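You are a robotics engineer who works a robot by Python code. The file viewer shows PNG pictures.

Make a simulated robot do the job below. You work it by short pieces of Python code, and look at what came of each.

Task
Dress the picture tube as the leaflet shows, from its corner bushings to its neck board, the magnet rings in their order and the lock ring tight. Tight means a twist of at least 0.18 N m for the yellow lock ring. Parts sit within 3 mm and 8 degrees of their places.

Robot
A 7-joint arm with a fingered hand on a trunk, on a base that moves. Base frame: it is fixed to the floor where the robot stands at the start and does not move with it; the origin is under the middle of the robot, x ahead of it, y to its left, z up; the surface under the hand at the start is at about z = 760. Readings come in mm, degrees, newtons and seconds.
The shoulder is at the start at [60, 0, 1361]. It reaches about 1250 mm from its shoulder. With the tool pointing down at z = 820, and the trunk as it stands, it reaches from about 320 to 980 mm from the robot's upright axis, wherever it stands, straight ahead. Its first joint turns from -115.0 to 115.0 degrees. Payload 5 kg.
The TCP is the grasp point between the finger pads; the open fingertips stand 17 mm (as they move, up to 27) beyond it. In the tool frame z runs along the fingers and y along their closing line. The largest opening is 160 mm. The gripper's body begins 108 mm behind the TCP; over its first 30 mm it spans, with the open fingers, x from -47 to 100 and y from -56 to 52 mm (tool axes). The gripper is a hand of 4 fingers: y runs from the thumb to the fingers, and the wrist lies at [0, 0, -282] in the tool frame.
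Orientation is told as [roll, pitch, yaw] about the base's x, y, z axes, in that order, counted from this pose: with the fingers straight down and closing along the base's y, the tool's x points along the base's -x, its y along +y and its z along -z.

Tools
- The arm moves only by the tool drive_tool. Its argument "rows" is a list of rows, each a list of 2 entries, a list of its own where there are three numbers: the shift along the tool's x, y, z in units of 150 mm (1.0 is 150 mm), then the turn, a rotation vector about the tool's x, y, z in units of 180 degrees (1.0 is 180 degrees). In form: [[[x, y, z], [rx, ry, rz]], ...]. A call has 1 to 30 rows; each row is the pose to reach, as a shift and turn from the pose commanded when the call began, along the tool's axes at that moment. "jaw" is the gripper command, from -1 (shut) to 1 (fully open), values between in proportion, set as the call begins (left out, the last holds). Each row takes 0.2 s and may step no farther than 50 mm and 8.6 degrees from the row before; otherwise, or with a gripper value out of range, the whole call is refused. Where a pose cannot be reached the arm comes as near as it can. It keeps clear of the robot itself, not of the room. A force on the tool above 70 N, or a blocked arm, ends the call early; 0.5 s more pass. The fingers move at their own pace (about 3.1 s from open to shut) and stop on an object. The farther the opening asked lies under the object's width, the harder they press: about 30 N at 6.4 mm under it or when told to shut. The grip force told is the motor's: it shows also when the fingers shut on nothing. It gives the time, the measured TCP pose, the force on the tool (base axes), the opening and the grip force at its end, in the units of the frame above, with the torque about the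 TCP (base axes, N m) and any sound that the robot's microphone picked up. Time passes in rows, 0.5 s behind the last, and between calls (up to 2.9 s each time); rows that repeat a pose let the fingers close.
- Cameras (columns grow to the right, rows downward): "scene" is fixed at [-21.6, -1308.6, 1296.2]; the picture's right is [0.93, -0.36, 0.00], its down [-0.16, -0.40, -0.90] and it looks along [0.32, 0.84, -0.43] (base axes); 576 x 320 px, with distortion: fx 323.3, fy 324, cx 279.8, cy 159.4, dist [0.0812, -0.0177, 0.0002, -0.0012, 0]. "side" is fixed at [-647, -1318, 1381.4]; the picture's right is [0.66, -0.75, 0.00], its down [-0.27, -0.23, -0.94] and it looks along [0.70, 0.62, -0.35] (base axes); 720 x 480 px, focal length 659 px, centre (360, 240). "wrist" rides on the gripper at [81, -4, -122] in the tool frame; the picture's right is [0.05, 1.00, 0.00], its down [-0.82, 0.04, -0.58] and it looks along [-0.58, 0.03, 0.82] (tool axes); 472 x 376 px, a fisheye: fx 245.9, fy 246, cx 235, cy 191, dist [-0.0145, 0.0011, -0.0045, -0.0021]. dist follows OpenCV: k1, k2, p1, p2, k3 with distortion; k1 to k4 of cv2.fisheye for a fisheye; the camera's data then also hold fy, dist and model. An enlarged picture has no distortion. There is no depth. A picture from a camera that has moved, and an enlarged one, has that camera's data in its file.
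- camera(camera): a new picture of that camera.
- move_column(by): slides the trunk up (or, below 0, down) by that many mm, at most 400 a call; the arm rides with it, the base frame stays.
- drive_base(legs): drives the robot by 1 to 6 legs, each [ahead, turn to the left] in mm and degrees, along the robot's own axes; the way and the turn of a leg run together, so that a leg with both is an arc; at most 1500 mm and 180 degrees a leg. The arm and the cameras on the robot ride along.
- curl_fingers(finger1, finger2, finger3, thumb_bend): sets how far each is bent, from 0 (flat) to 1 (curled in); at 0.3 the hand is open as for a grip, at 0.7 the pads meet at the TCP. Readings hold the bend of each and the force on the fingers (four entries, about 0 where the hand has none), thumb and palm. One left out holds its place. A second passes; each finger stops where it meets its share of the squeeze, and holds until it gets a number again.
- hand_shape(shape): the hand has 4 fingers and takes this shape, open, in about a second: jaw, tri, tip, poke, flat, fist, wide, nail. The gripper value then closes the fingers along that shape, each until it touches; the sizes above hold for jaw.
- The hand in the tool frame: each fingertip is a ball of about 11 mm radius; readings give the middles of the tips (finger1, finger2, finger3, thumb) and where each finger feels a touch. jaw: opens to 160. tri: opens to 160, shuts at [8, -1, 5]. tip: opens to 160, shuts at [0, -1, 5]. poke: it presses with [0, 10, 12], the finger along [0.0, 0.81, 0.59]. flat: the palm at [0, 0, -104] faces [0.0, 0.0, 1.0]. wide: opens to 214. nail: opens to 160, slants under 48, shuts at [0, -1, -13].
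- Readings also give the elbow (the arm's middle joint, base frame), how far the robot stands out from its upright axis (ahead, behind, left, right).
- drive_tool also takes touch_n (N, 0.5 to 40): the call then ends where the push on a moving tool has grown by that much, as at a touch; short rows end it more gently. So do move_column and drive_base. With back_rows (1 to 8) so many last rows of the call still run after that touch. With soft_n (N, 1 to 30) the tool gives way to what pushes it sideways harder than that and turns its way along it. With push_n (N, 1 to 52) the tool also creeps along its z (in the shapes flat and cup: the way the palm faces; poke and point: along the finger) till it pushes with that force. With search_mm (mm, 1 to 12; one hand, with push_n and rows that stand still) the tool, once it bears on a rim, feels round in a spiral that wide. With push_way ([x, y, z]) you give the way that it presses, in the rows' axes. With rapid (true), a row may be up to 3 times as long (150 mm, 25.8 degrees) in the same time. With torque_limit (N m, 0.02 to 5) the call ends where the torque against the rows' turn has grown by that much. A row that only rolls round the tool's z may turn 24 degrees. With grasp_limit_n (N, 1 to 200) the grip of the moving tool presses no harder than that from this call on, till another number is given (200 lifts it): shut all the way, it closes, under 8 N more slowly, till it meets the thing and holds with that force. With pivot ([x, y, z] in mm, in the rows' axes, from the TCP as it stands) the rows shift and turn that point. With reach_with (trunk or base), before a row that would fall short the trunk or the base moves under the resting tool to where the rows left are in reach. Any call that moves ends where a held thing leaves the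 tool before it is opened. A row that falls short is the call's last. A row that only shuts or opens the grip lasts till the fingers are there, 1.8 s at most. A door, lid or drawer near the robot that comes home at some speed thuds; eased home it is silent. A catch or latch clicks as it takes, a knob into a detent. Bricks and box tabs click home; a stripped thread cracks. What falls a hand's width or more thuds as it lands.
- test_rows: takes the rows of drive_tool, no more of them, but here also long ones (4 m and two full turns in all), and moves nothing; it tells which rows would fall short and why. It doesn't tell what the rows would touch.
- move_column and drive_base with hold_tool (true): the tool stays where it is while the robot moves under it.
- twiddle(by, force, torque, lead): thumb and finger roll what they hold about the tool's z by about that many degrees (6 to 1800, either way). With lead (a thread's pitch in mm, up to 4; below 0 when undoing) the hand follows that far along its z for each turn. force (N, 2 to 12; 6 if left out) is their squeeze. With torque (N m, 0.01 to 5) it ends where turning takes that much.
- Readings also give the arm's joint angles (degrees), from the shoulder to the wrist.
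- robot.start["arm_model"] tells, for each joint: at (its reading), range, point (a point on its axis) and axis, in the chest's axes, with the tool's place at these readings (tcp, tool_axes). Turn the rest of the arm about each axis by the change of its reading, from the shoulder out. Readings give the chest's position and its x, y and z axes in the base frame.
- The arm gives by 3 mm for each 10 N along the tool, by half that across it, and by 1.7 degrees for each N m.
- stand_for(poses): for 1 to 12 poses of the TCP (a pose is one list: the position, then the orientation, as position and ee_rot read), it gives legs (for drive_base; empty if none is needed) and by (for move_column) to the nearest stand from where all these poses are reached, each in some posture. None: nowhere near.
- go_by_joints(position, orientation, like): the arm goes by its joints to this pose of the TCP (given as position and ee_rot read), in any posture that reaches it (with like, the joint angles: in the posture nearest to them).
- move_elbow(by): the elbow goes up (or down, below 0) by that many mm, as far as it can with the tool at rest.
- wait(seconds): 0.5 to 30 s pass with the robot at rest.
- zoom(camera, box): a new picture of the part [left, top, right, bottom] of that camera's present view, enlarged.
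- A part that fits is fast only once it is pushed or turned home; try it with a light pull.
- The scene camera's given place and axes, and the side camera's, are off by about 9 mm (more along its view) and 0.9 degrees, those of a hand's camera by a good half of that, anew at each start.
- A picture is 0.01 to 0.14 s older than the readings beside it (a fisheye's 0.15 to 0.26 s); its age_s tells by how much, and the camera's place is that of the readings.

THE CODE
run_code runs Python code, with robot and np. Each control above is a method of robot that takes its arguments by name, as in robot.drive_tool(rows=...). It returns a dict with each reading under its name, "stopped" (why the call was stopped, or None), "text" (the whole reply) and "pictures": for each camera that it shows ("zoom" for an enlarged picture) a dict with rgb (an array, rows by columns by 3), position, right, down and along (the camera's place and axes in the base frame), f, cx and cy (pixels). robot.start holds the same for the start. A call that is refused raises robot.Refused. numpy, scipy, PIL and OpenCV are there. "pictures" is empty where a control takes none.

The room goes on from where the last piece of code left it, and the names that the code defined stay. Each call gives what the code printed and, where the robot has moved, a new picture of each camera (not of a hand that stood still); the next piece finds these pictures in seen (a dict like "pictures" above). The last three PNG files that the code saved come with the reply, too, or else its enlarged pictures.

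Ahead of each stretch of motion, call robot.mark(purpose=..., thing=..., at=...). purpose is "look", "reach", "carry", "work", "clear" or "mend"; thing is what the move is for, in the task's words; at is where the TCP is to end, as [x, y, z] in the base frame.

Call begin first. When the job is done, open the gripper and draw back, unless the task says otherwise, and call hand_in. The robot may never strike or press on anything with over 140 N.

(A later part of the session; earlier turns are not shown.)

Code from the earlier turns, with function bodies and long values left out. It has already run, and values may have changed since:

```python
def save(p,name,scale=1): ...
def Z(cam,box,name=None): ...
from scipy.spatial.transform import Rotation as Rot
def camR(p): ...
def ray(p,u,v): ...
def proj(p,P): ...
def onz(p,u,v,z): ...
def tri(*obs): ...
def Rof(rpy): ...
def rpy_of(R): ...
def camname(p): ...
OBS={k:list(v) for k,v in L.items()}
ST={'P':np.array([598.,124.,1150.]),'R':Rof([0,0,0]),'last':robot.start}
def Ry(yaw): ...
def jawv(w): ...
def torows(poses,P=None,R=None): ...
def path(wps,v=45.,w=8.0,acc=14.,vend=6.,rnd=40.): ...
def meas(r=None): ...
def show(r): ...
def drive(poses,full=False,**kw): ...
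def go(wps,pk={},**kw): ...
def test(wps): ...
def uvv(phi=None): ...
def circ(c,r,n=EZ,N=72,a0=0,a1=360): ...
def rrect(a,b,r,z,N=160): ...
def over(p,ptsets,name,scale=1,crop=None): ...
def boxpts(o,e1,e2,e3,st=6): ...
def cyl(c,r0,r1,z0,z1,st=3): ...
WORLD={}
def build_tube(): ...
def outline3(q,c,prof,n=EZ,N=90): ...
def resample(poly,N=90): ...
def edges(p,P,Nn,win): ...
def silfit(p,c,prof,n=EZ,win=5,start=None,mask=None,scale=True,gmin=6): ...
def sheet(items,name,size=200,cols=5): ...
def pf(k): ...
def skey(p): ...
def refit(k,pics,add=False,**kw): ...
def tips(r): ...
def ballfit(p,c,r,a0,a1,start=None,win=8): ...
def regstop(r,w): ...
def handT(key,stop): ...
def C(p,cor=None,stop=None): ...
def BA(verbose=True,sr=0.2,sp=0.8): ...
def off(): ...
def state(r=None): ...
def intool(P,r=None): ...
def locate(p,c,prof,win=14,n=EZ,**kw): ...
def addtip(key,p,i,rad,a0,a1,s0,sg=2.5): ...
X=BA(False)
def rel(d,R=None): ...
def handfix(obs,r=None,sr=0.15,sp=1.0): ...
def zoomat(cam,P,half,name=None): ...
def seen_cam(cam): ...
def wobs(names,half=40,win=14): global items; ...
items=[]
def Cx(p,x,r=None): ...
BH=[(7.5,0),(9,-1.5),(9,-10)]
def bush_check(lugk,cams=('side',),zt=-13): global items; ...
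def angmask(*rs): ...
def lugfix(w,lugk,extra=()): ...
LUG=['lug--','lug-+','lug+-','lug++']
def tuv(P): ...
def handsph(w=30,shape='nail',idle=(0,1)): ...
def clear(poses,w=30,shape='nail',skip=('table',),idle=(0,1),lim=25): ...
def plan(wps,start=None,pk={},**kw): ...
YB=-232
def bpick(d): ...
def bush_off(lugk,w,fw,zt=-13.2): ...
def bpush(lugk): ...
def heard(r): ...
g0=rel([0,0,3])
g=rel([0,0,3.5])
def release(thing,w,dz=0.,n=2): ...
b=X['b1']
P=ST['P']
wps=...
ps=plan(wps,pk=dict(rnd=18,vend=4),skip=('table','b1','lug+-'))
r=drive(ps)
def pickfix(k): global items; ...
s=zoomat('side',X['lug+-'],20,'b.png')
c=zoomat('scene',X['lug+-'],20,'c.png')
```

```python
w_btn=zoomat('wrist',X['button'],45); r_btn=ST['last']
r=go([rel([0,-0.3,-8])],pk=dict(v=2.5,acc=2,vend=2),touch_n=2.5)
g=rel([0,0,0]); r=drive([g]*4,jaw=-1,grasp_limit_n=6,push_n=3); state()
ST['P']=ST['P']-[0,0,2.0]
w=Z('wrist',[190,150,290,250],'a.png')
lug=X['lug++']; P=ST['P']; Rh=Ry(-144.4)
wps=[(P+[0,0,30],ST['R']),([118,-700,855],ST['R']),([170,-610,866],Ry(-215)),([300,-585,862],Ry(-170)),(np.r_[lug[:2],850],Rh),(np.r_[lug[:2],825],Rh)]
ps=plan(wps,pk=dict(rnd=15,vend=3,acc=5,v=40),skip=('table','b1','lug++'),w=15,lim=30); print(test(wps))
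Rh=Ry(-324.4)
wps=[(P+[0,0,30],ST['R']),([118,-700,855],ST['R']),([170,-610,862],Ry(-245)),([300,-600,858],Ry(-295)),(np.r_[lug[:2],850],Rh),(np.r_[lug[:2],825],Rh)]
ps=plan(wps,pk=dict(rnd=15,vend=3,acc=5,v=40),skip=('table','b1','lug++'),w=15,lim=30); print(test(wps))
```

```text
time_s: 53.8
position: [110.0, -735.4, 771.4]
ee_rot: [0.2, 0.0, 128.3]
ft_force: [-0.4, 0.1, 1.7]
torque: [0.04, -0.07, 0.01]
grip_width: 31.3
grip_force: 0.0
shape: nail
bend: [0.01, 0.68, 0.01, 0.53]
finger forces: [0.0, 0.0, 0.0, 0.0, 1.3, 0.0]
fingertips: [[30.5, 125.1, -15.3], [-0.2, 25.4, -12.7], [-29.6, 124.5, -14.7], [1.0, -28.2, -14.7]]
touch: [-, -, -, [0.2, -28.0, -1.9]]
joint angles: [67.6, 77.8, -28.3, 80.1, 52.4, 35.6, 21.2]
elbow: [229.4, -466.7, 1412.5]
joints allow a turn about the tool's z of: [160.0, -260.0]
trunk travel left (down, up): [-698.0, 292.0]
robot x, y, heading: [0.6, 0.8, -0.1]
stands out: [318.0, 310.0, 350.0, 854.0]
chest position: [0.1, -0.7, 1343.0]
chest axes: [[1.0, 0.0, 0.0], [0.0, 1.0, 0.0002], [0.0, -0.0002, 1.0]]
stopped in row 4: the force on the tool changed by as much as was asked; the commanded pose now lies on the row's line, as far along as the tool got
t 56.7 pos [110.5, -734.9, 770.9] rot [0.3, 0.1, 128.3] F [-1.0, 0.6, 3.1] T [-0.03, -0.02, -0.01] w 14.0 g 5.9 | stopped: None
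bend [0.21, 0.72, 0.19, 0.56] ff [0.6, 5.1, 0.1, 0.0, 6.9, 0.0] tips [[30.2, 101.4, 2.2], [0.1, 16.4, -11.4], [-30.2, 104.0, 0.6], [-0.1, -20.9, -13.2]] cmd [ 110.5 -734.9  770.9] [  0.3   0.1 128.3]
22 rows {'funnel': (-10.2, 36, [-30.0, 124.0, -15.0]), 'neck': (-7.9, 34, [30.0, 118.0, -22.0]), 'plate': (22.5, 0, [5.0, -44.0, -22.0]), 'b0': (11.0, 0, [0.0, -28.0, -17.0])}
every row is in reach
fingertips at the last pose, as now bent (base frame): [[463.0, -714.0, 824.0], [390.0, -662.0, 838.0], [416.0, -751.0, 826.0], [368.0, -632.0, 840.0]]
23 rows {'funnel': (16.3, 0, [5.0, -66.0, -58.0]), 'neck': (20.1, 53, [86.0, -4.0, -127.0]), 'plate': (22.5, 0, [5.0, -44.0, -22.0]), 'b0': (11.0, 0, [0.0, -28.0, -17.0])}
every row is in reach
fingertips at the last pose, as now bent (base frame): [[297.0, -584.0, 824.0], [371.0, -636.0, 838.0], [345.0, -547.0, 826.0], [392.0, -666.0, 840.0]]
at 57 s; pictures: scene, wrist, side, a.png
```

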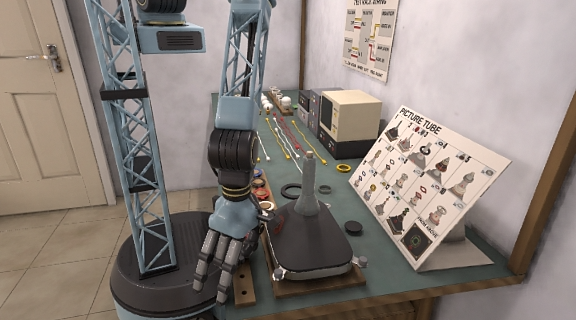

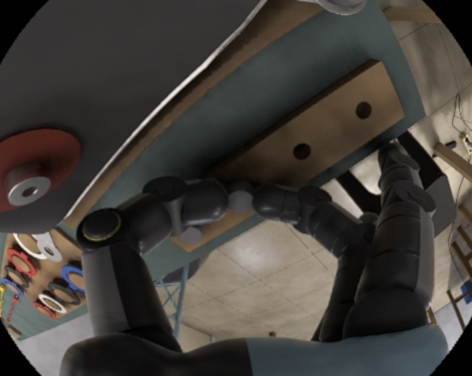

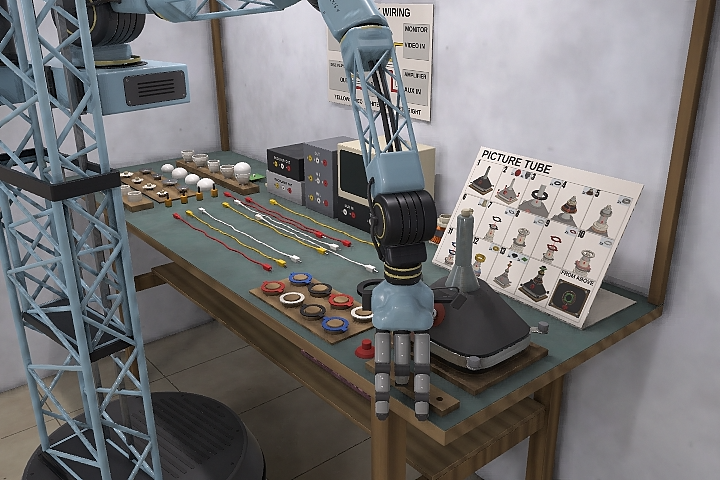

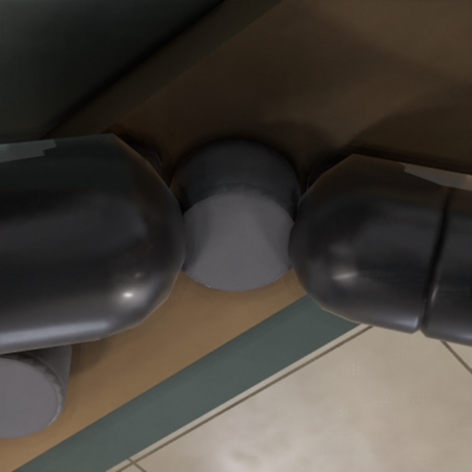

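```python
Rh=Ry(-144.4)
wps=[(P+[0,0,30],ST['R']),([116,-700,852],ST['R']),([185,-580,866],Ry(-222)),([320,-570,866],Ry(-172)),(np.r_[lug[:2]+[0,5],850],Rh),(np.r_[lug[:2],826],Rh)]
ps=plan(wps,pk=dict(rnd=15,vend=3,acc=5,v=42),skip=('table','b1','lug++'),w=15,lim=30)
cl=clear(ps,w=15,skip=('table','b1','lug++','b0'),lim=12); print(cl)
if not cl:
    robot.mark(purpose='carry',thing='corner bushing',at=[380,-649,808]); del WORLD['b1']
    r=drive(ps); state()
    w,fw,pics=bush_check('lug++'); save(w,'d.png'); d=bush_off('lug++',w,fw,zt=-12.3); save(w,'b.png'); save(pics[1],'c.png')
```

```text
24 rows {'funnel': (-9.8, 38, [30.0, 124.0, -15.0]), 'neck': (5.3, 36, [30.0, 124.0, -15.0]), 'plate': (22.5, 0, [5.0, -44.0, -22.0]), 'b0': (11.0, 0, [0.0, -28.0, -17.0])}
{'funnel': (-9.7, 14, [-30.0, 124.0, -15.0]), 'neck': (5.8, 12, [30.0, 124.0, -15.0])}
at 57 s; pictures: none, as the robot has not moved
```

```python
wps=[(P+[0,0,30],ST['R']),([116,-700,858],ST['R']),([195,-570,890],Ry(-228)),([350,-570,890],Ry(-180)),(np.r_[lug[:2]+[3,5],856],Rh),(np.r_[lug[:2],826],Rh)]
ps=plan(wps,pk=dict(rnd=15,vend=3,acc=5,v=44),skip=('table','b1','lug++'),w=15,lim=30)
cl=clear(ps,w=15,skip=('table','b1','lug++','b0'),lim=12); print(cl)
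if not cl:
    robot.mark(purpose='carry',thing='corner bushing',at=[380,-649,808]); del WORLD['b1']
    r=drive(ps); state()
    w,fw,pics=bush_check('lug++'); d=bush_off('lug++',w,fw,zt=-12.3); save(w,'b.png'); save(pics[1],'c.png')
```

```text
25 rows {'funnel': (7.9, 37, [30.0, 124.0, -15.0]), 'neck': (13.9, 37, [30.0, 124.0, -15.0]), 'plate': (22.5, 0, [5.0, -44.0, -22.0]), 'b0': (11.0, 0, [0.0, -28.0, -17.0])}
{'funnel': (8.0, 12, [30.0, 124.0, -15.0])}
at 57 s; pictures: none, as the robot has not moved
```

```python
wps=[(P+[0,0,30],ST['R']),([116,-700,858],ST['R']),([195,-560,895],Ry(-228)),([355,-560,895],Ry(-182)),(np.r_[lug[:2]+[3,5],858],Rh),(np.r_[lug[:2],826],Rh)]
ps=plan(wps,pk=dict(rnd=15,vend=3,acc=5,v=45),skip=('table','b1','lug++'),w=15,lim=30)
cl=clear(ps,w=15,skip=('table','b1','lug++','b0'),lim=12); print(cl)
if not cl:
    robot.mark(purpose='carry',thing='corner bushing',at=[380,-649,808]); del WORLD['b1']
    r=drive(ps); state()
    w,fw,pics=bush_check('lug++'); d=bush_off('lug++',w,fw,zt=-12.3); save(w,'b.png'); save(pics[1],'c.png')
```

```text
26 rows {'funnel': (16.3, 0, [5.0, -66.0, -58.0]), 'neck': (25.3, 36, [30.0, 124.0, -15.0]), 'plate': (22.5, 0, [5.0, -44.0, -22.0]), 'b0': (11.0, 0, [0.0, -28.0, -17.0])}
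{}
t 62.3 pos [381.5, -649.3, 826.7] rot [0.0, 0.2, -145.0] F [0.2, 0.3, -0.1] T [0.01, 0.01, 0.01] w 13.5 g 5.6 | stopped: None
bend [0.22, 0.72, 0.24, 0.57] ff [0.0, 4.3, 0.0, 0.0, 4.2, 0.0] tips [[30.0, 100.1, 3.5], [0.1, 16.4, -11.4], [-30.3, 97.4, 3.6], [-0.1, -20.9, -13.2]] cmd [ 379.92 -649.23  826.  ] [   0.     0.  -144.4]
lug [ 381.44 -648.34  811.24] bush [ 380.41 -648.9   839.  ] bush in tool [ -0.62  -0.96 -12.3 ] dr -0.19243588983468332 0.2849517619273449 offset tool [ 1.07  0.13 27.76]
at 62 s; pictures: scene, wrist, side, a.png, b.png, c.png
```

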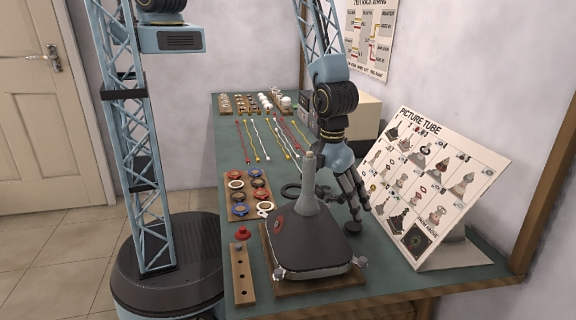

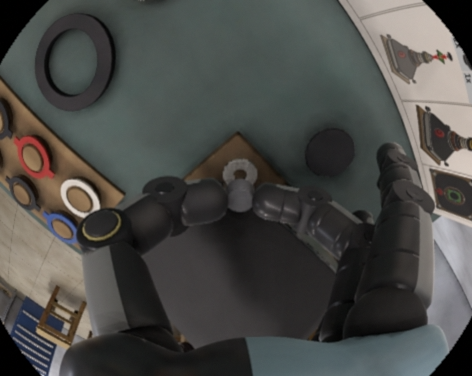

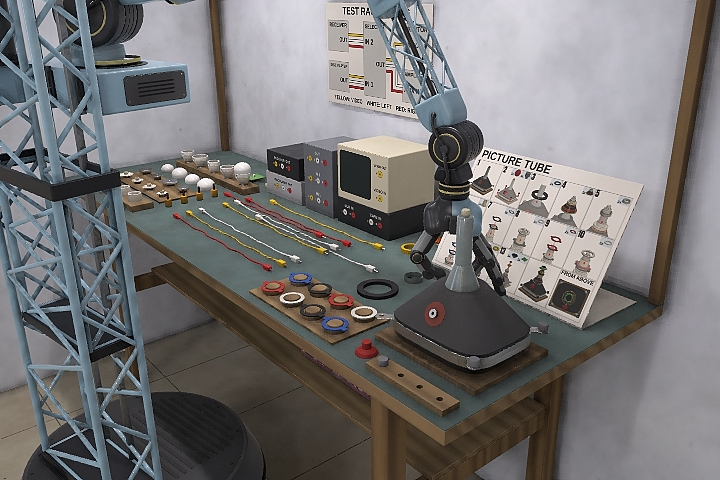

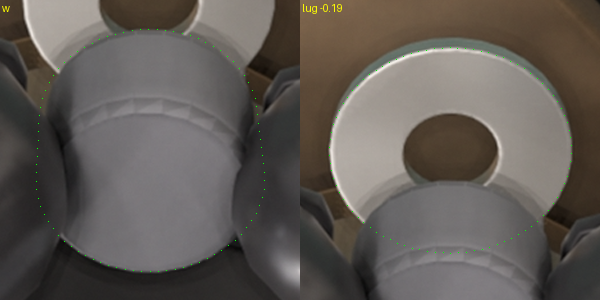

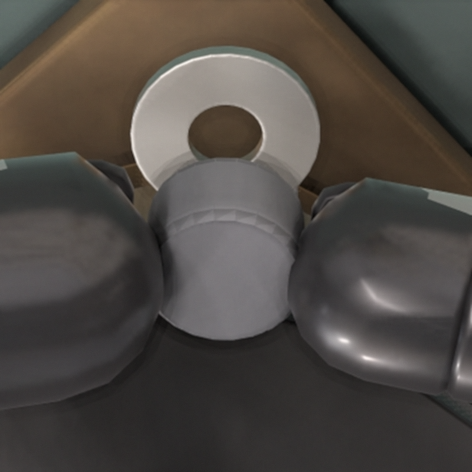

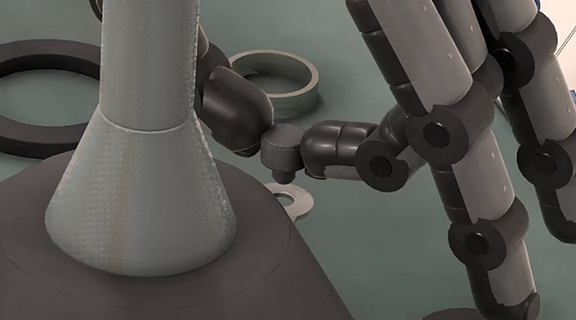

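```python
items=[]; r5=ST['last']; k5=regstop(r5,w); w5=w; c5=pics[1]
f=silfit(w,X['lug++'],[(12,0)],win=20,mask=angmask((150,390))); f=silfit(w,X['lug++'],[(12,0)],win=3,mask=angmask((150,390)),start=f['uv']+[0,1.5]); items.append((w,f,'lug')); OBS['lug++'].append((w,*f['uv'],1.0))
for k,h in (('rubber',60),('blackcap',40),('whiteB',35),('redB',35)):
    p=zoomat('wrist',X[k],h); refit(k,[p],add=True,win=12)
fl=silfit(c5,X['lug++'],[(12,0),(12,-2)],win=5,mask=angmask((-70,70)),scale=False); items.append((c5,fl,'lug c'))
P,R=meas(); c0=P+R@[0,0,-12.5]; fc=silfit(c5,c0,BH,win=6,mask=angmask((30,180),(250,320))); items.append((c5,fc,'b c'))
sheet(items,'a.png',200,cols=4)
X=BA(False); print({k:X[k] for k in LUG+['necktop','rubber','blackcap']})
Pb,res=tri((C(c5),*fc['uv']),(C(w5),*fw['uv'])); print(Pb,res,X['lug++']-Pb, fl['duv'])
over(c5,[circ(X['lug++'],12),circ(X['lug++'],5),circ(Pb-[0,0,10],9),circ(Pb-[0,0,17],4)],'b.png',4,crop=(240,100,340,230))
```

```text
{'scene': array([-0.79, -0.33,  0.22,  3.94, -5.11, -0.44]), 'side': array([ 0.31, -0.04, -0.49, -7.83, -0.53, -1.56]), 'wrist': array([  0.04,   0.07,   0.1 ,  -4.24,  -1.65, -12.5 ])} 54.0
[597.7, 123.6, 1150.1] [-0.1, -0.1, 0.0] [-0.08  0.06 -0.02 -0.31  0.03  0.03]
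[337.3, -375.6, 1085.9] [0.2, 0.2, -58.1] [-0.06 -0.07 -0.17  0.43 -0.08  0.04]
[141.0, -649.3, 1062.8] [-0.2, 0.3, -118.1] [ 0.23  0.06  0.64  0.44  0.14 -0.39]
[93.4, -824.4, 822.1] [-0.1, -0.1, -144.6] [-0.06 -0.04 -0.01  0.06 -0.42  0.19]
[97.4, -822.1, 791.0] [-0.1, -0.1, -144.6] [-0.15  0.03  0.09 -0.27  0.25 -1.19]
[381.5, -649.3, 826.7] [0.0, 0.2, -145.0] [-0.03 -0.03 -0.19 -0.29 -0.02  1.4 ]
{'lug--': array([ 163.02, -841.36,  810.81]), 'lug-+': array([ 199.77, -619.23,  810.95]), 'lug+-': array([ 343.09, -871.18,  810.89]), 'lug++': array([ 380.27, -649.09,  810.81]), 'necktop': array([ 269.93, -746.01, 1027.48]), 'rubber': array([ 359.99, -476.82,  768.56]), 'blackcap': array([ 429.36, -711.16,  774.86])}
[ 379.35 -649.37  839.34] [0.1, 0.1] [  0.91   0.28 -28.53] [-1.89  0.11]
at 62 s; pictures: a.png, b.png
```

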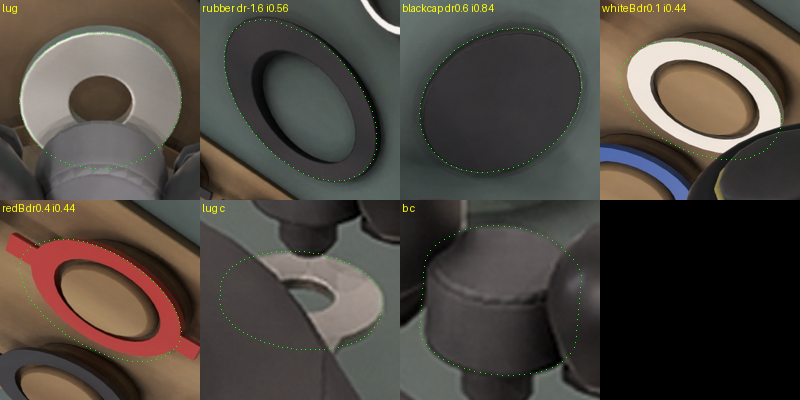

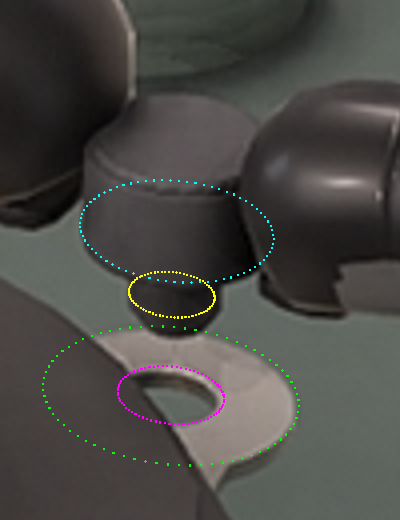

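```python
d=np.array([0.6,0.45,0])
r=go([rel(d+[0,0,-4]),rel(d+[0,0,-19])],pk=dict(v=3.5,acc=2,vend=2,rnd=1),touch_n=3.0); state()
w,fw,pics=bush_check('lug++'); d2=bush_off('lug++',w,fw,zt=-12.3); save(w,'b.png'); save(zoomat('scene',X['lug++']+[0,0,8],14),'c.png')
```

```text
time_s: 64.1
position: [382.3, -650.2, 814.8]
ee_rot: [0.1, 0.1, -144.4]
ft_force: [-1.2, -1.1, 0.5]
torque: [0.03, 0.01, -0.01]
grip_width: 13.0
grip_force: 6.3
shape: nail
bend: [0.22, 0.72, 0.24, 0.57]
finger forces: [0.0, 4.3, 0.1, 0.0, 4.4, 0.1]
fingertips: [[30.0, 100.1, 3.5], [0.1, 16.4, -11.4], [-30.3, 97.4, 3.6], [0.5, -20.0, -13.6]]
touch: [-, [-0.8, 7.8, -9.5], -, [0.5, -10.1, -11.0]]
joint angles: [54.6, 69.2, -13.2, 85.0, 26.6, 28.9, -28.6]
elbow: [332.0, -398.4, 1482.9]
joints allow a turn about the tool's z of: [220.0, -200.0]
trunk travel left (down, up): [-699.0, 291.0]
robot x, y, heading: [0.6, 0.8, -0.1]
stands out: [482.0, 310.0, 350.0, 764.0]
chest position: [-0.6, -0.6, 1343.5]
chest axes: [[1.0, 0.0, -0.0001], [0.0, 1.0, 0.0002], [0.0001, -0.0002, 1.0]]
stopped in row 7: the force on the tool changed by as much as was asked; the commanded pose now lies on the row's line, as far along as the tool got
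bend [0.22, 0.72, 0.24, 0.57] ff [0.0, 4.3, 0.1, 0.0, 4.4, 0.1] tips [[30.0, 100.1, 3.5], [0.1, 16.4, -11.4], [-30.3, 97.4, 3.6], [0.5, -20.0, -13.6]] cmd [ 382.3 -650.2  814.8] [   0.1    0.1 -144.4]
lug [ 378.56 -648.25  810.81] bush [ 380.61 -648.78  827.1 ] bush in tool [ -0.52  -2.12 -12.3 ] dr 0.09973967280549734 0.11520290216982529 offset tool [-1.39 -1.65 16.29]
at 64 s; pictures: scene, wrist, side, a.png, b.png, c.png
```

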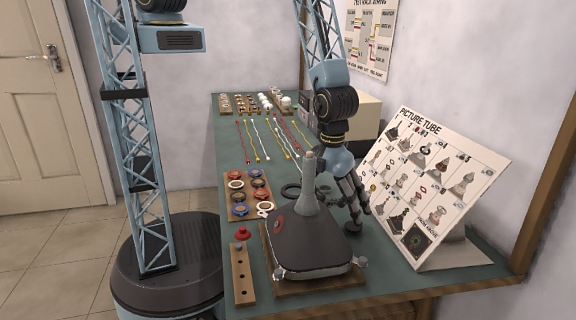

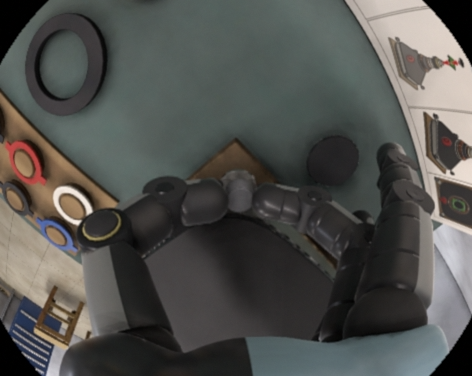

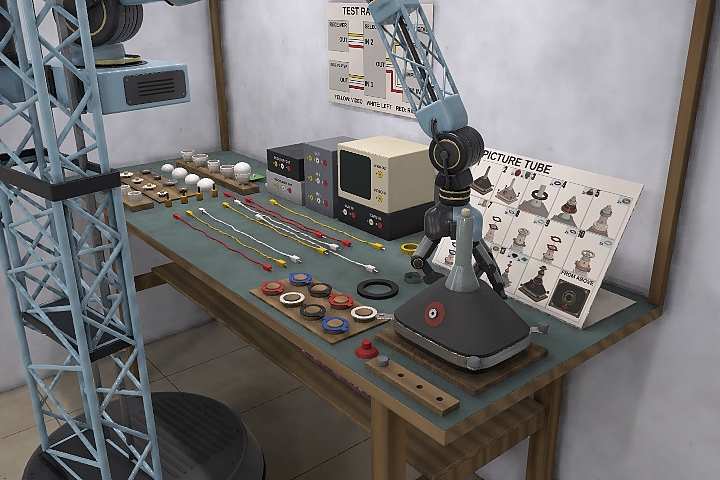

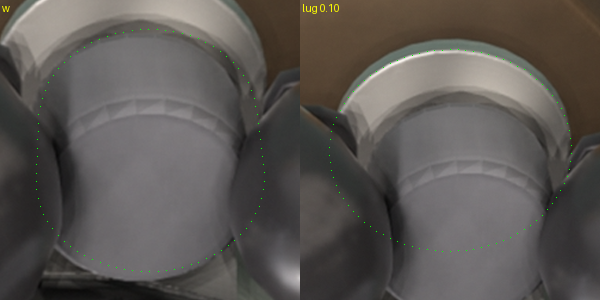

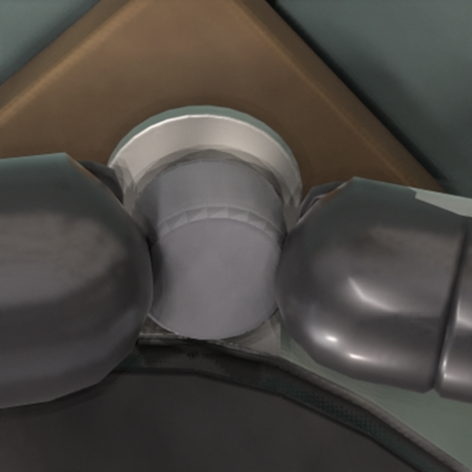

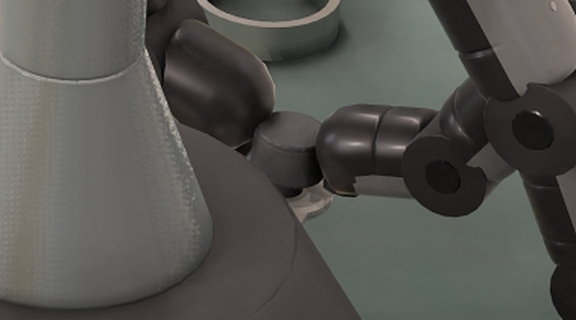

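```python
fl=items[-1][1]; items=[]
obs=[(w,X['lug++'],fl['uv'],1.0)]+wobs(['blackcap'],half=40,win=20)+wobs(['rubber'],half=60,win=14)
Pt,xh,res=handfix(obs); print(Pt,xh,res); R=meas()[1]; print('lug in true tool',R.T@(X['lug++']-Pt))
c=zoomat('scene',X['lug++']+[0,0,8],14); fc=silfit(c,X['lug++']+[0,0,16],BH,win=10,mask=angmask((60,180),(250,320))); items.append((c,fc,'c'))
Pb,res=tri((C(c),*fc['uv']),(Cx(w,xh),*fw['uv'])); print(Pb,res,R.T@(X['lug++']-Pb))
sheet(items,'a.png',250)
```

```text
[ 383.43 -651.47  814.09] [-0.02  0.04 -0.03  1.13 -1.27 -0.71] 2.0549112451174665
lug in true tool [-1.19 -3.78  3.27]
[ 381.39 -649.63  826.63] [0.6, 0.6] [-0.63 -1.12 15.82]
at 64 s; pictures: a.png
```

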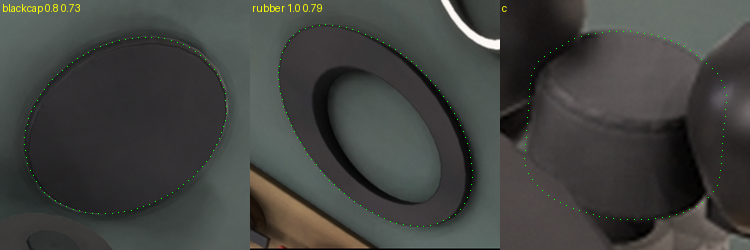

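```python
robot.mark(purpose='work',thing='corner bushing',at=[380,-649,808])
g=rel(R@[-0.3,-2.3,0]); r=drive([g])
g=rel([0,0,0]); r=drive([g]*7,jaw=-1,grasp_limit_n=12,push_n=11); print(heard(r)); state()
w=Z('wrist',[190,140,290,240],'a.png'); c=zoomat('scene',X['lug++']+[0,0,8],14,'b.png')
```

```text
t 64.7 pos [380.7, -649.0, 814.9] rot [0.1, 0.1, -144.4] F [-0.5, -1.6, 1.6] T [-0.01, 0.01, -0.01] w 12.7 g 5.8 | stopped: None
t 66.3 pos [380.0, -649.1, 808.6] rot [0.2, 0.1, -144.4] F [2.0, -2.5, 5.8] T [-0.01, 0.0, 0.02] w 13.4 g 11.6 | stopped: None
['mean force: [1.48, -1.87, 5.65]']
bend [0.27, 0.73, 0.27, 0.57] ff [0.0, 13.8, 0.0, 0.0, 11.3, 0.0] tips [[30.1, 94.6, 4.5], [0.2, 15.7, -13.0], [-30.6, 94.2, 4.2], [0.6, -19.8, -14.4]] cmd [ 380.  -649.1  808.6] [   0.2    0.1 -144.4]
at 66 s; pictures: scene, wrist, side, a.png, b.png
```

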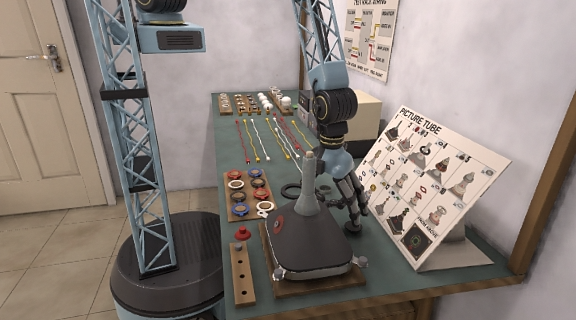

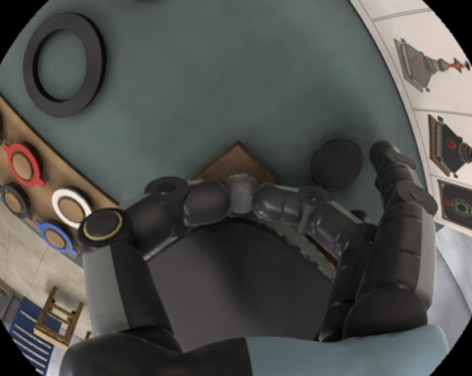

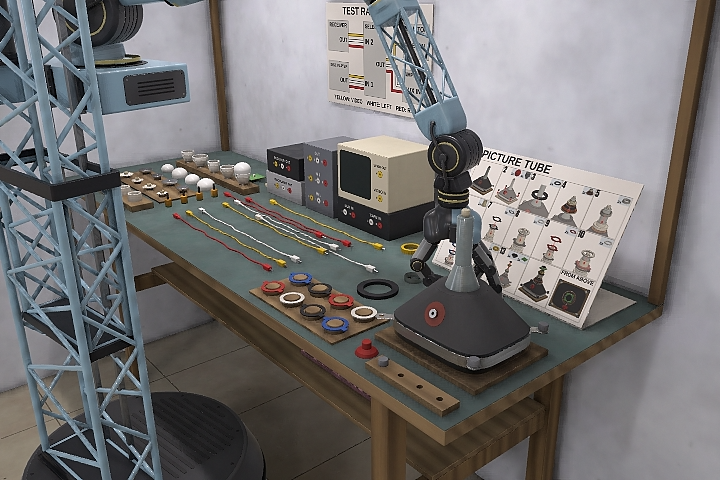

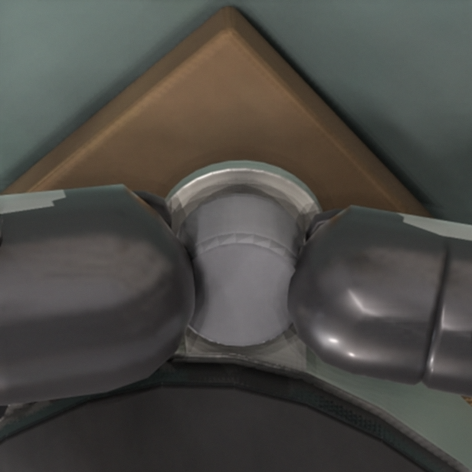

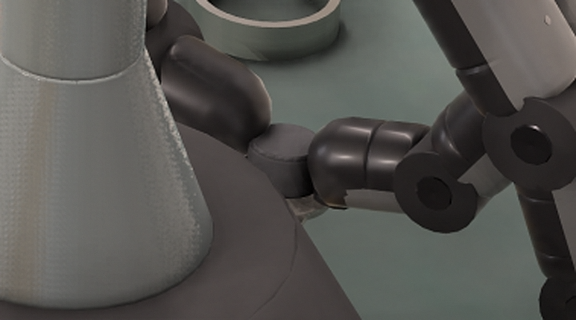

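```python
g=rel(R@[0,0.8,0]); r=drive([g]*5,push_n=13); print(heard(r)); state()
w=Z('wrist',[190,140,290,240],'a.png'); c=zoomat('scene',X['lug++']+[0,0,8],14,'b.png')
```

```text
t 67.5 pos [381.0, -649.1, 806.2] rot [0.2, 0.1, -144.4] F [0.0, -1.2, 12.2] T [-0.01, 0.04, 0.01] w 14.4 g 11.4 | stopped: None
['mean force: [0.51, -1.56, 9.86]', 'heard: snap']
bend [0.27, 0.73, 0.27, 0.57] ff [0.0, 15.2, 0.0, 0.1, 14.7, 0.0] tips [[30.1, 94.6, 4.5], [0.2, 15.7, -13.0], [-30.6, 94.2, 4.2], [0.2, -19.7, -16.1]] cmd [ 381.  -649.1  806.2] [   0.2    0.1 -144.4]
at 68 s; pictures: scene, wrist, side, a.png, b.png
```

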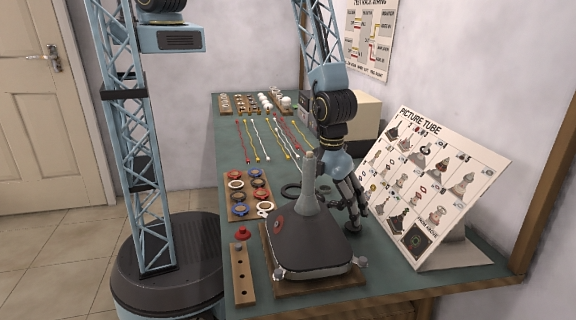

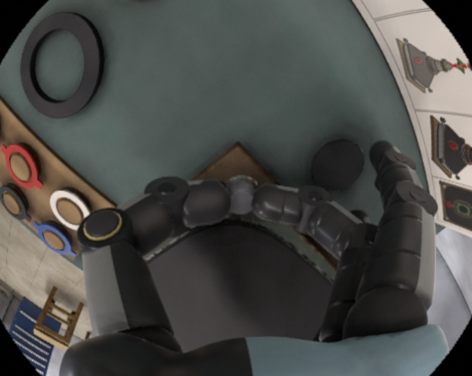

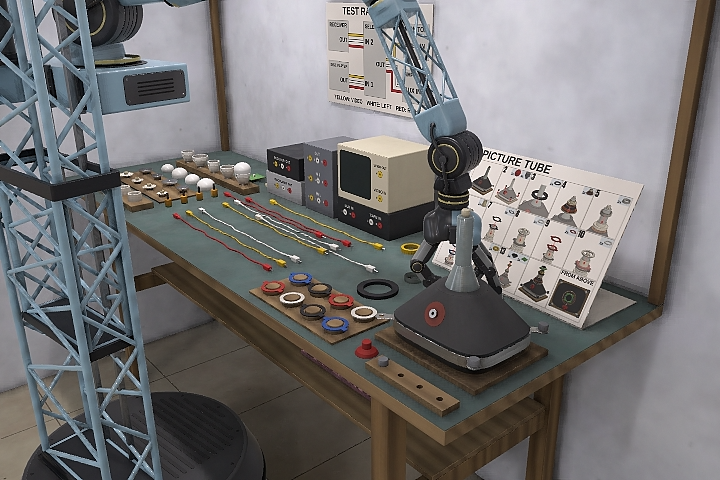

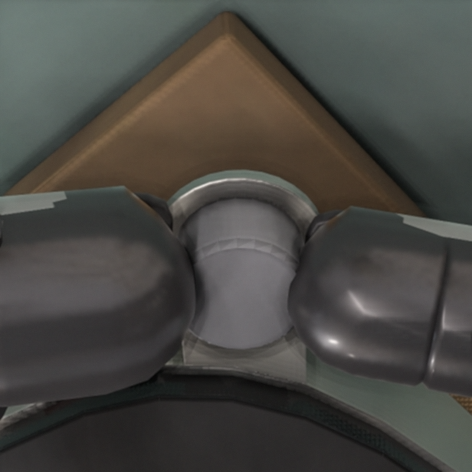

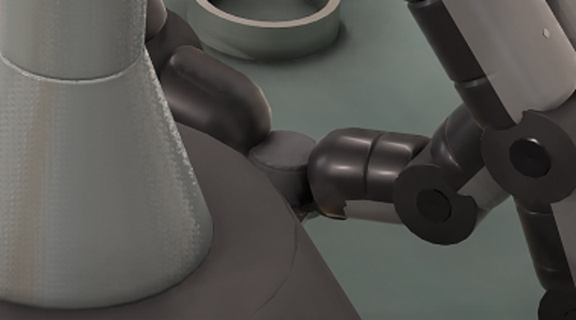

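```python
def drive(poses,full=False,**kw):
    assert len(poses)<=30,len(poses)
    r=robot.drive_tool(rows=torows(poses),**kw); ST['last']=r
    if r['stopped'] or any(k in kw for k in('push_n','soft_n')):
        ST['P'],Rm=meas(r)
        if 'soft_n' in kw or r['stopped']: ST['R']=Rm if Rot.from_matrix(Rm.T@poses[-1][1]).magnitude()>0.012 else poses[-1][1].copy()
        else: ST['R']=poses[-1][1].copy()
        if 'push_n' in kw: z=ST['R'][:,2]; ST['P']=ST['P']-z*(np.array(r['ft_force'])@z)*0.42
    else: ST['P'],ST['R']=poses[-1][0].copy(),poses[-1][1].copy()
    if full: print(r['text'])
    else:
        show(r); h=heard(r)
        if h: print(h)
    return r
ST['P']=ST['P']-[0,0,5.1]
def clearup(thing,w,up,n=2,d0=0.):
    """open, then draw straight back along the tool"""
    z=-ST['R'][:,2]; robot.mark(purpose='clear',thing=thing,at=(ST['P']+z*up).round().tolist())
    first=[rel(z*d0*(i+1)/n) for i in range(n)]; sv=ST['P']; ST['P']=first[-1][0]; ps=path([(sv+z*up,ST['R'])],acc=8,vend=10); ST['P']=sv
    return drive(first+ps,jaw=jawv(w))
r=clearup('corner bushing',30,40,n=3,d0=6)
WORLD['lug++']=np.vstack([cyl(X['lug++'],12,12,809,811),cyl(X['lug++'],9,9,811,821)])
s=zoomat('side',X['lug+-'],20); c=zoomat('scene',X['lug+-'],20)
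top,res=tri((C(s),383,166),(C(c),301,121)); print('cocked top',top,res,X['lug+-'])
Rh=Ry(-234.4); tp=np.array([341.6,-871.3,0])+Rh@[-0.8,1.0,0]
wps=[([392,-760,862],Ry(-189)),(np.r_[tp[:2],850],Rh),(np.r_[tp[:2],828],Rh)]
ps=plan(wps,pk=dict(rnd=15,vend=4),skip=('table','lug+-'),w=10,lim=30)
```

```text
t 69.4 pos [380.9, -648.7, 841.7] rot [0.1, 0.1, -144.4] F [-0.1, -0.1, 0.3] T [0.01, 0.03, 0.01] w 30.4 g 0.1 | stopped: None
cocked top [ 343.83 -872.66  824.52] [0.6, 0.6] [ 343.09 -871.18  810.89]
15 rows {'funnel': (21.6, 27, [-30.0, 95.0, 4.0]), 'lug++': (23.1, 0, [0.0, -18.0, -14.0])}
at 69 s; pictures: scene, wrist, side, 222_zoom.png, 223_zoom.png
```

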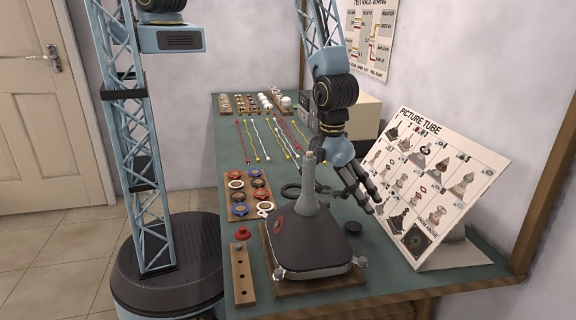

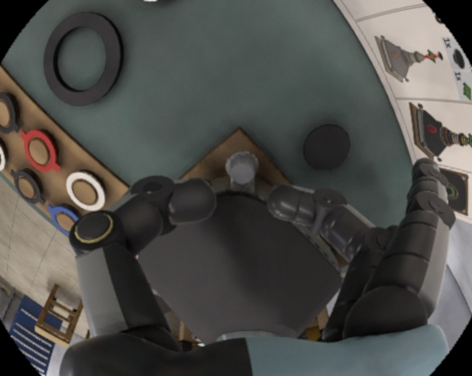

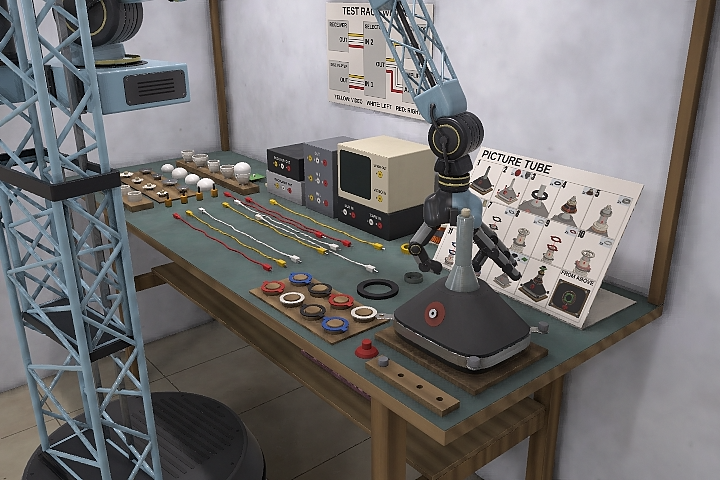

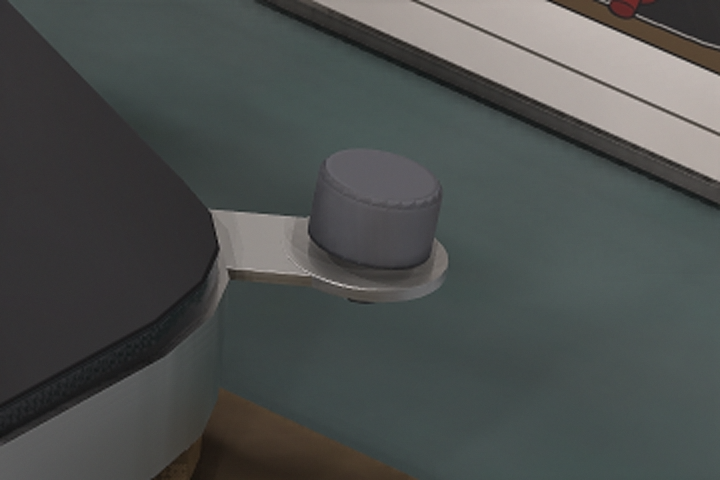

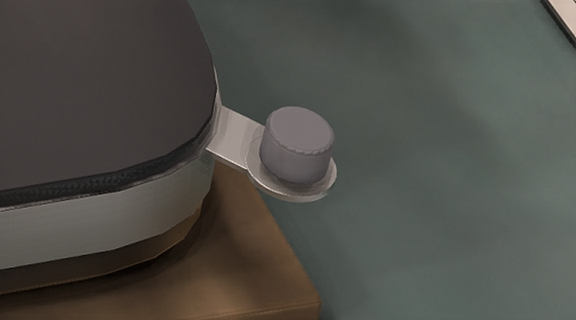

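```python
tp=np.array([342.3,-870.9,0])+Rh@[0,1.0,0]
wps=[([392,-760,862],Ry(-189)),(np.r_[tp[:2],850],Rh),(np.r_[tp[:2],831],Rh)]
robot.mark(purpose='mend',thing='corner bushing',at=[342,-871,820])
r=go(wps,pk=dict(rnd=15,vend=4),jaw=-1,grasp_limit_n=12); state()
w=Z('wrist',[190,130,290,230],'a.png'); 
T=tips(r); print(T)
over(w,[circ(X['lug+-'],12),circ(np.r_[X['lug+-'][:2],822],9),np.array([meas()[0]+[0,0,-k] for k in range(0,10)])],'b.png',1.5)
```

```text
t 73.0 pos [340.9, -870.7, 832.3] rot [0.0, -0.5, 125.4] F [0.4, -0.1, 0.1] T [-0.03, -0.01, -0.01] w 0.1 g 12.4 | stopped: None
bend [0.27, 0.76, 0.27, 0.86] ff [0.1, 0.0, 0.0, 0.0, 0.0, 0.0] tips [[29.9, 94.0, 4.7], [0.1, 6.0, -13.4], [-29.9, 95.1, 3.9], [-0.1, -11.7, -13.7]] cmd [ 341.49 -871.48  831.  ] [  0.    0.  125.6]
[[ 281.57 -949.49  827.34]
 [ 336.13 -874.35  845.7 ]
 [ 246.04 -901.39  828.66]
 [ 350.45 -863.94  846.  ]]
at 73 s; pictures: scene, wrist, side, a.png, b.png
```

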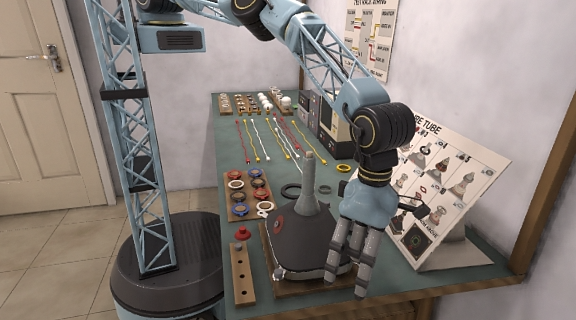

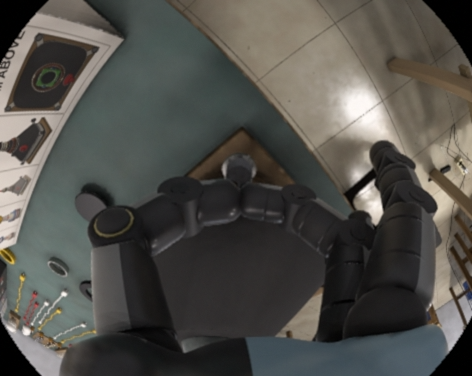

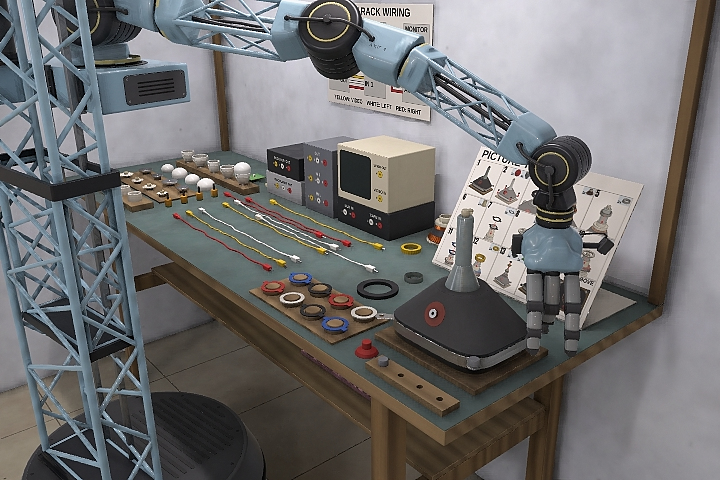

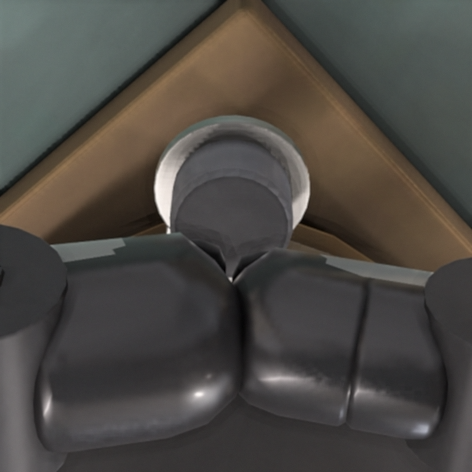

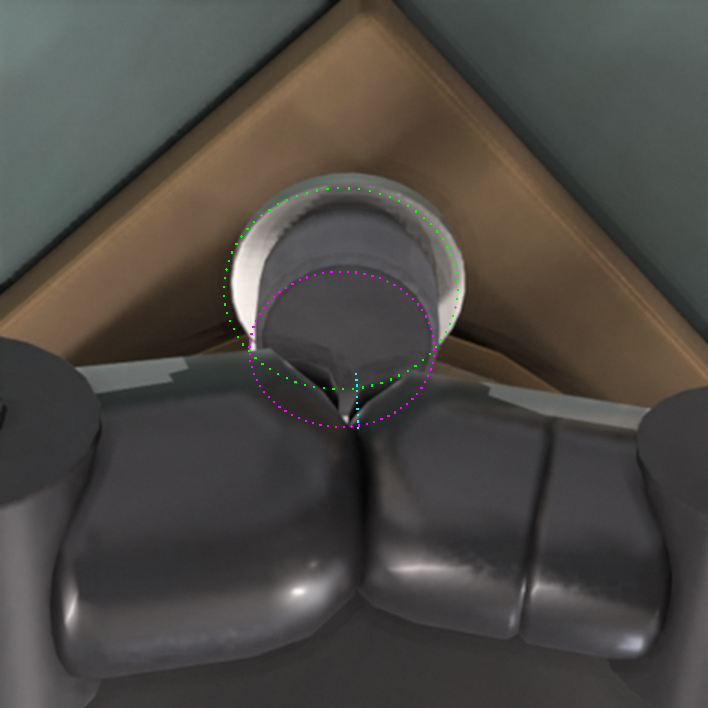

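```python
d=Rh@[1.3,0,0]
r=go([rel(d+[0,0,-12])],pk=dict(v=4,acc=3,vend=2),touch_n=3)
g=rel([0,0,0]); r=drive([g]*6,push_n=14); state()
w=Z('wrist',[190,140,290,240],'a.png')
```

```text
t 74.5 pos [341.2, -872.7, 821.0] rot [0.0, -0.5, 125.4] F [1.1, 0.3, -0.5] T [-0.01, 0.01, -0.02] w 0.1 g 12.1 | stopped: stopped in row 4: the force on the tool changed by as much as was asked; the commanded pose now lies on the row's line, as far along as the tool got
t 76.2 pos [341.3, -871.5, 817.7] rot [0.1, -0.2, 125.5] F [-0.4, 2.7, 15.5] T [-0.02, 0.0, -0.02] w 0.1 g 12.0 | stopped: None
['mean force: [-0.99, 2.9, 11.32]', 'heard: snap']
bend [0.27, 0.76, 0.27, 0.87] ff [0.0, 0.0, 0.0, 0.0, 0.0, 0.1] tips [[29.9, 94.0, 4.7], [0.4, 6.4, -14.3], [-30.7, 94.4, 3.9], [-0.3, -11.7, -15.2]] cmd [ 341.3  -871.5   811.19] [  0.    0.  125.6]
at 76 s; pictures: scene, wrist, side, a.png
```

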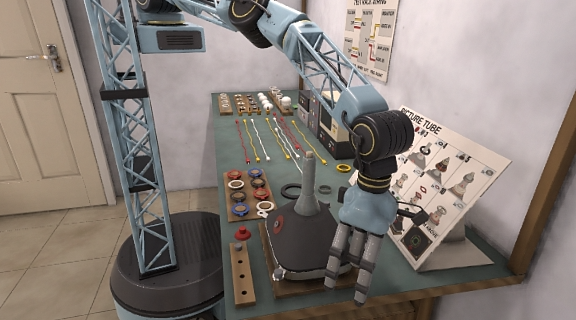

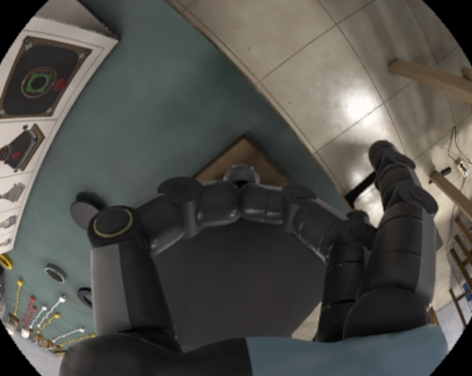

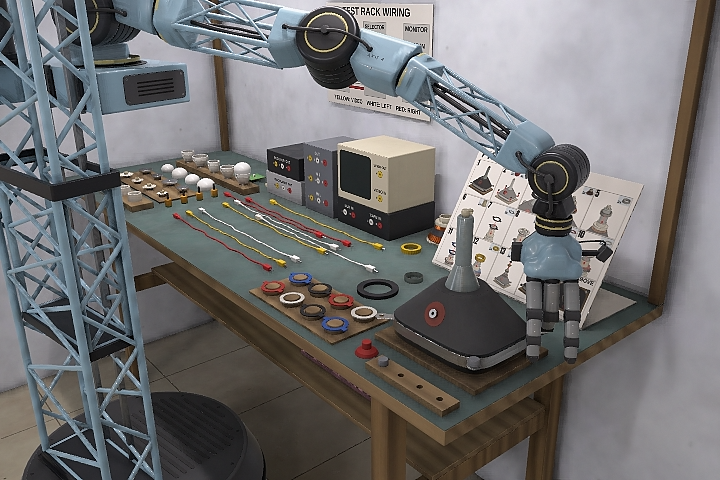

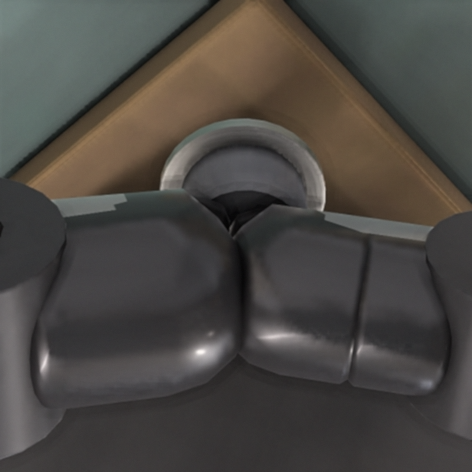

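```python
b=X['b0']; P=ST['P']
wps=[(P+[0,0,42],ST['R']),([265,-892,860],ST['R']),([160,-868,864],Ry(YB)),([116,-740,858],Ry(-234)),(np.r_[b[:2],825],Ry(-234.4)),(np.r_[b[:2],775],Ry(-234.4))]
ps=plan(wps,pk=dict(rnd=18,vend=4),skip=('table','b0','lug+-'))
robot.mark(purpose='reach',thing='corner bushing',at=[round(b[0]),round(b[1]),770])
r=drive(ps,jaw=jawv(30)); state()
Pt,bb=pickfix('b0')
s=zoomat('side',X['lug+-'],20,'b.png'); c=zoomat('scene',X['lug--'],20,'c.png')
```

```text
14 rows {'funnel': (13.1, 41, [5.0, -70.0, -58.0]), 'plate': (18.6, 41, [5.0, -52.0, -22.0]), 'lug-+': (19.1, 41, [0.0, -70.0, -58.0]), 'anodecap': (13.2, 41, [-5.0, -52.0, -22.0])}
t 79.3 pos [118.4, -687.0, 773.6] rot [-0.1, -0.5, 125.6] F [0.0, -0.3, -0.6] T [0.01, -0.02, -0.03] w 28.5 g 0.0 | stopped: None
bend [0.02, 0.68, 0.02, 0.53] ff [0.0, 0.0, 0.0, 0.0, 0.1, 0.0] tips [[29.2, 123.6, -15.2], [-0.1, 24.6, -12.0], [-30.1, 123.8, -14.9], [-0.7, -27.8, -14.1]] cmd [ 118.24 -689.37  775.  ] [  0.    0.  125.6]
hand [ 118.4 -687.   773.6] part [ 117.96 -691.71  782.71] in tool [ 3.5   3.08 -9.15] cmd-meas [-0.16 -2.37  1.4 ] 0.5777777777777777
at 79 s; pictures: scene, wrist, side, a.png, b.png, c.png
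```

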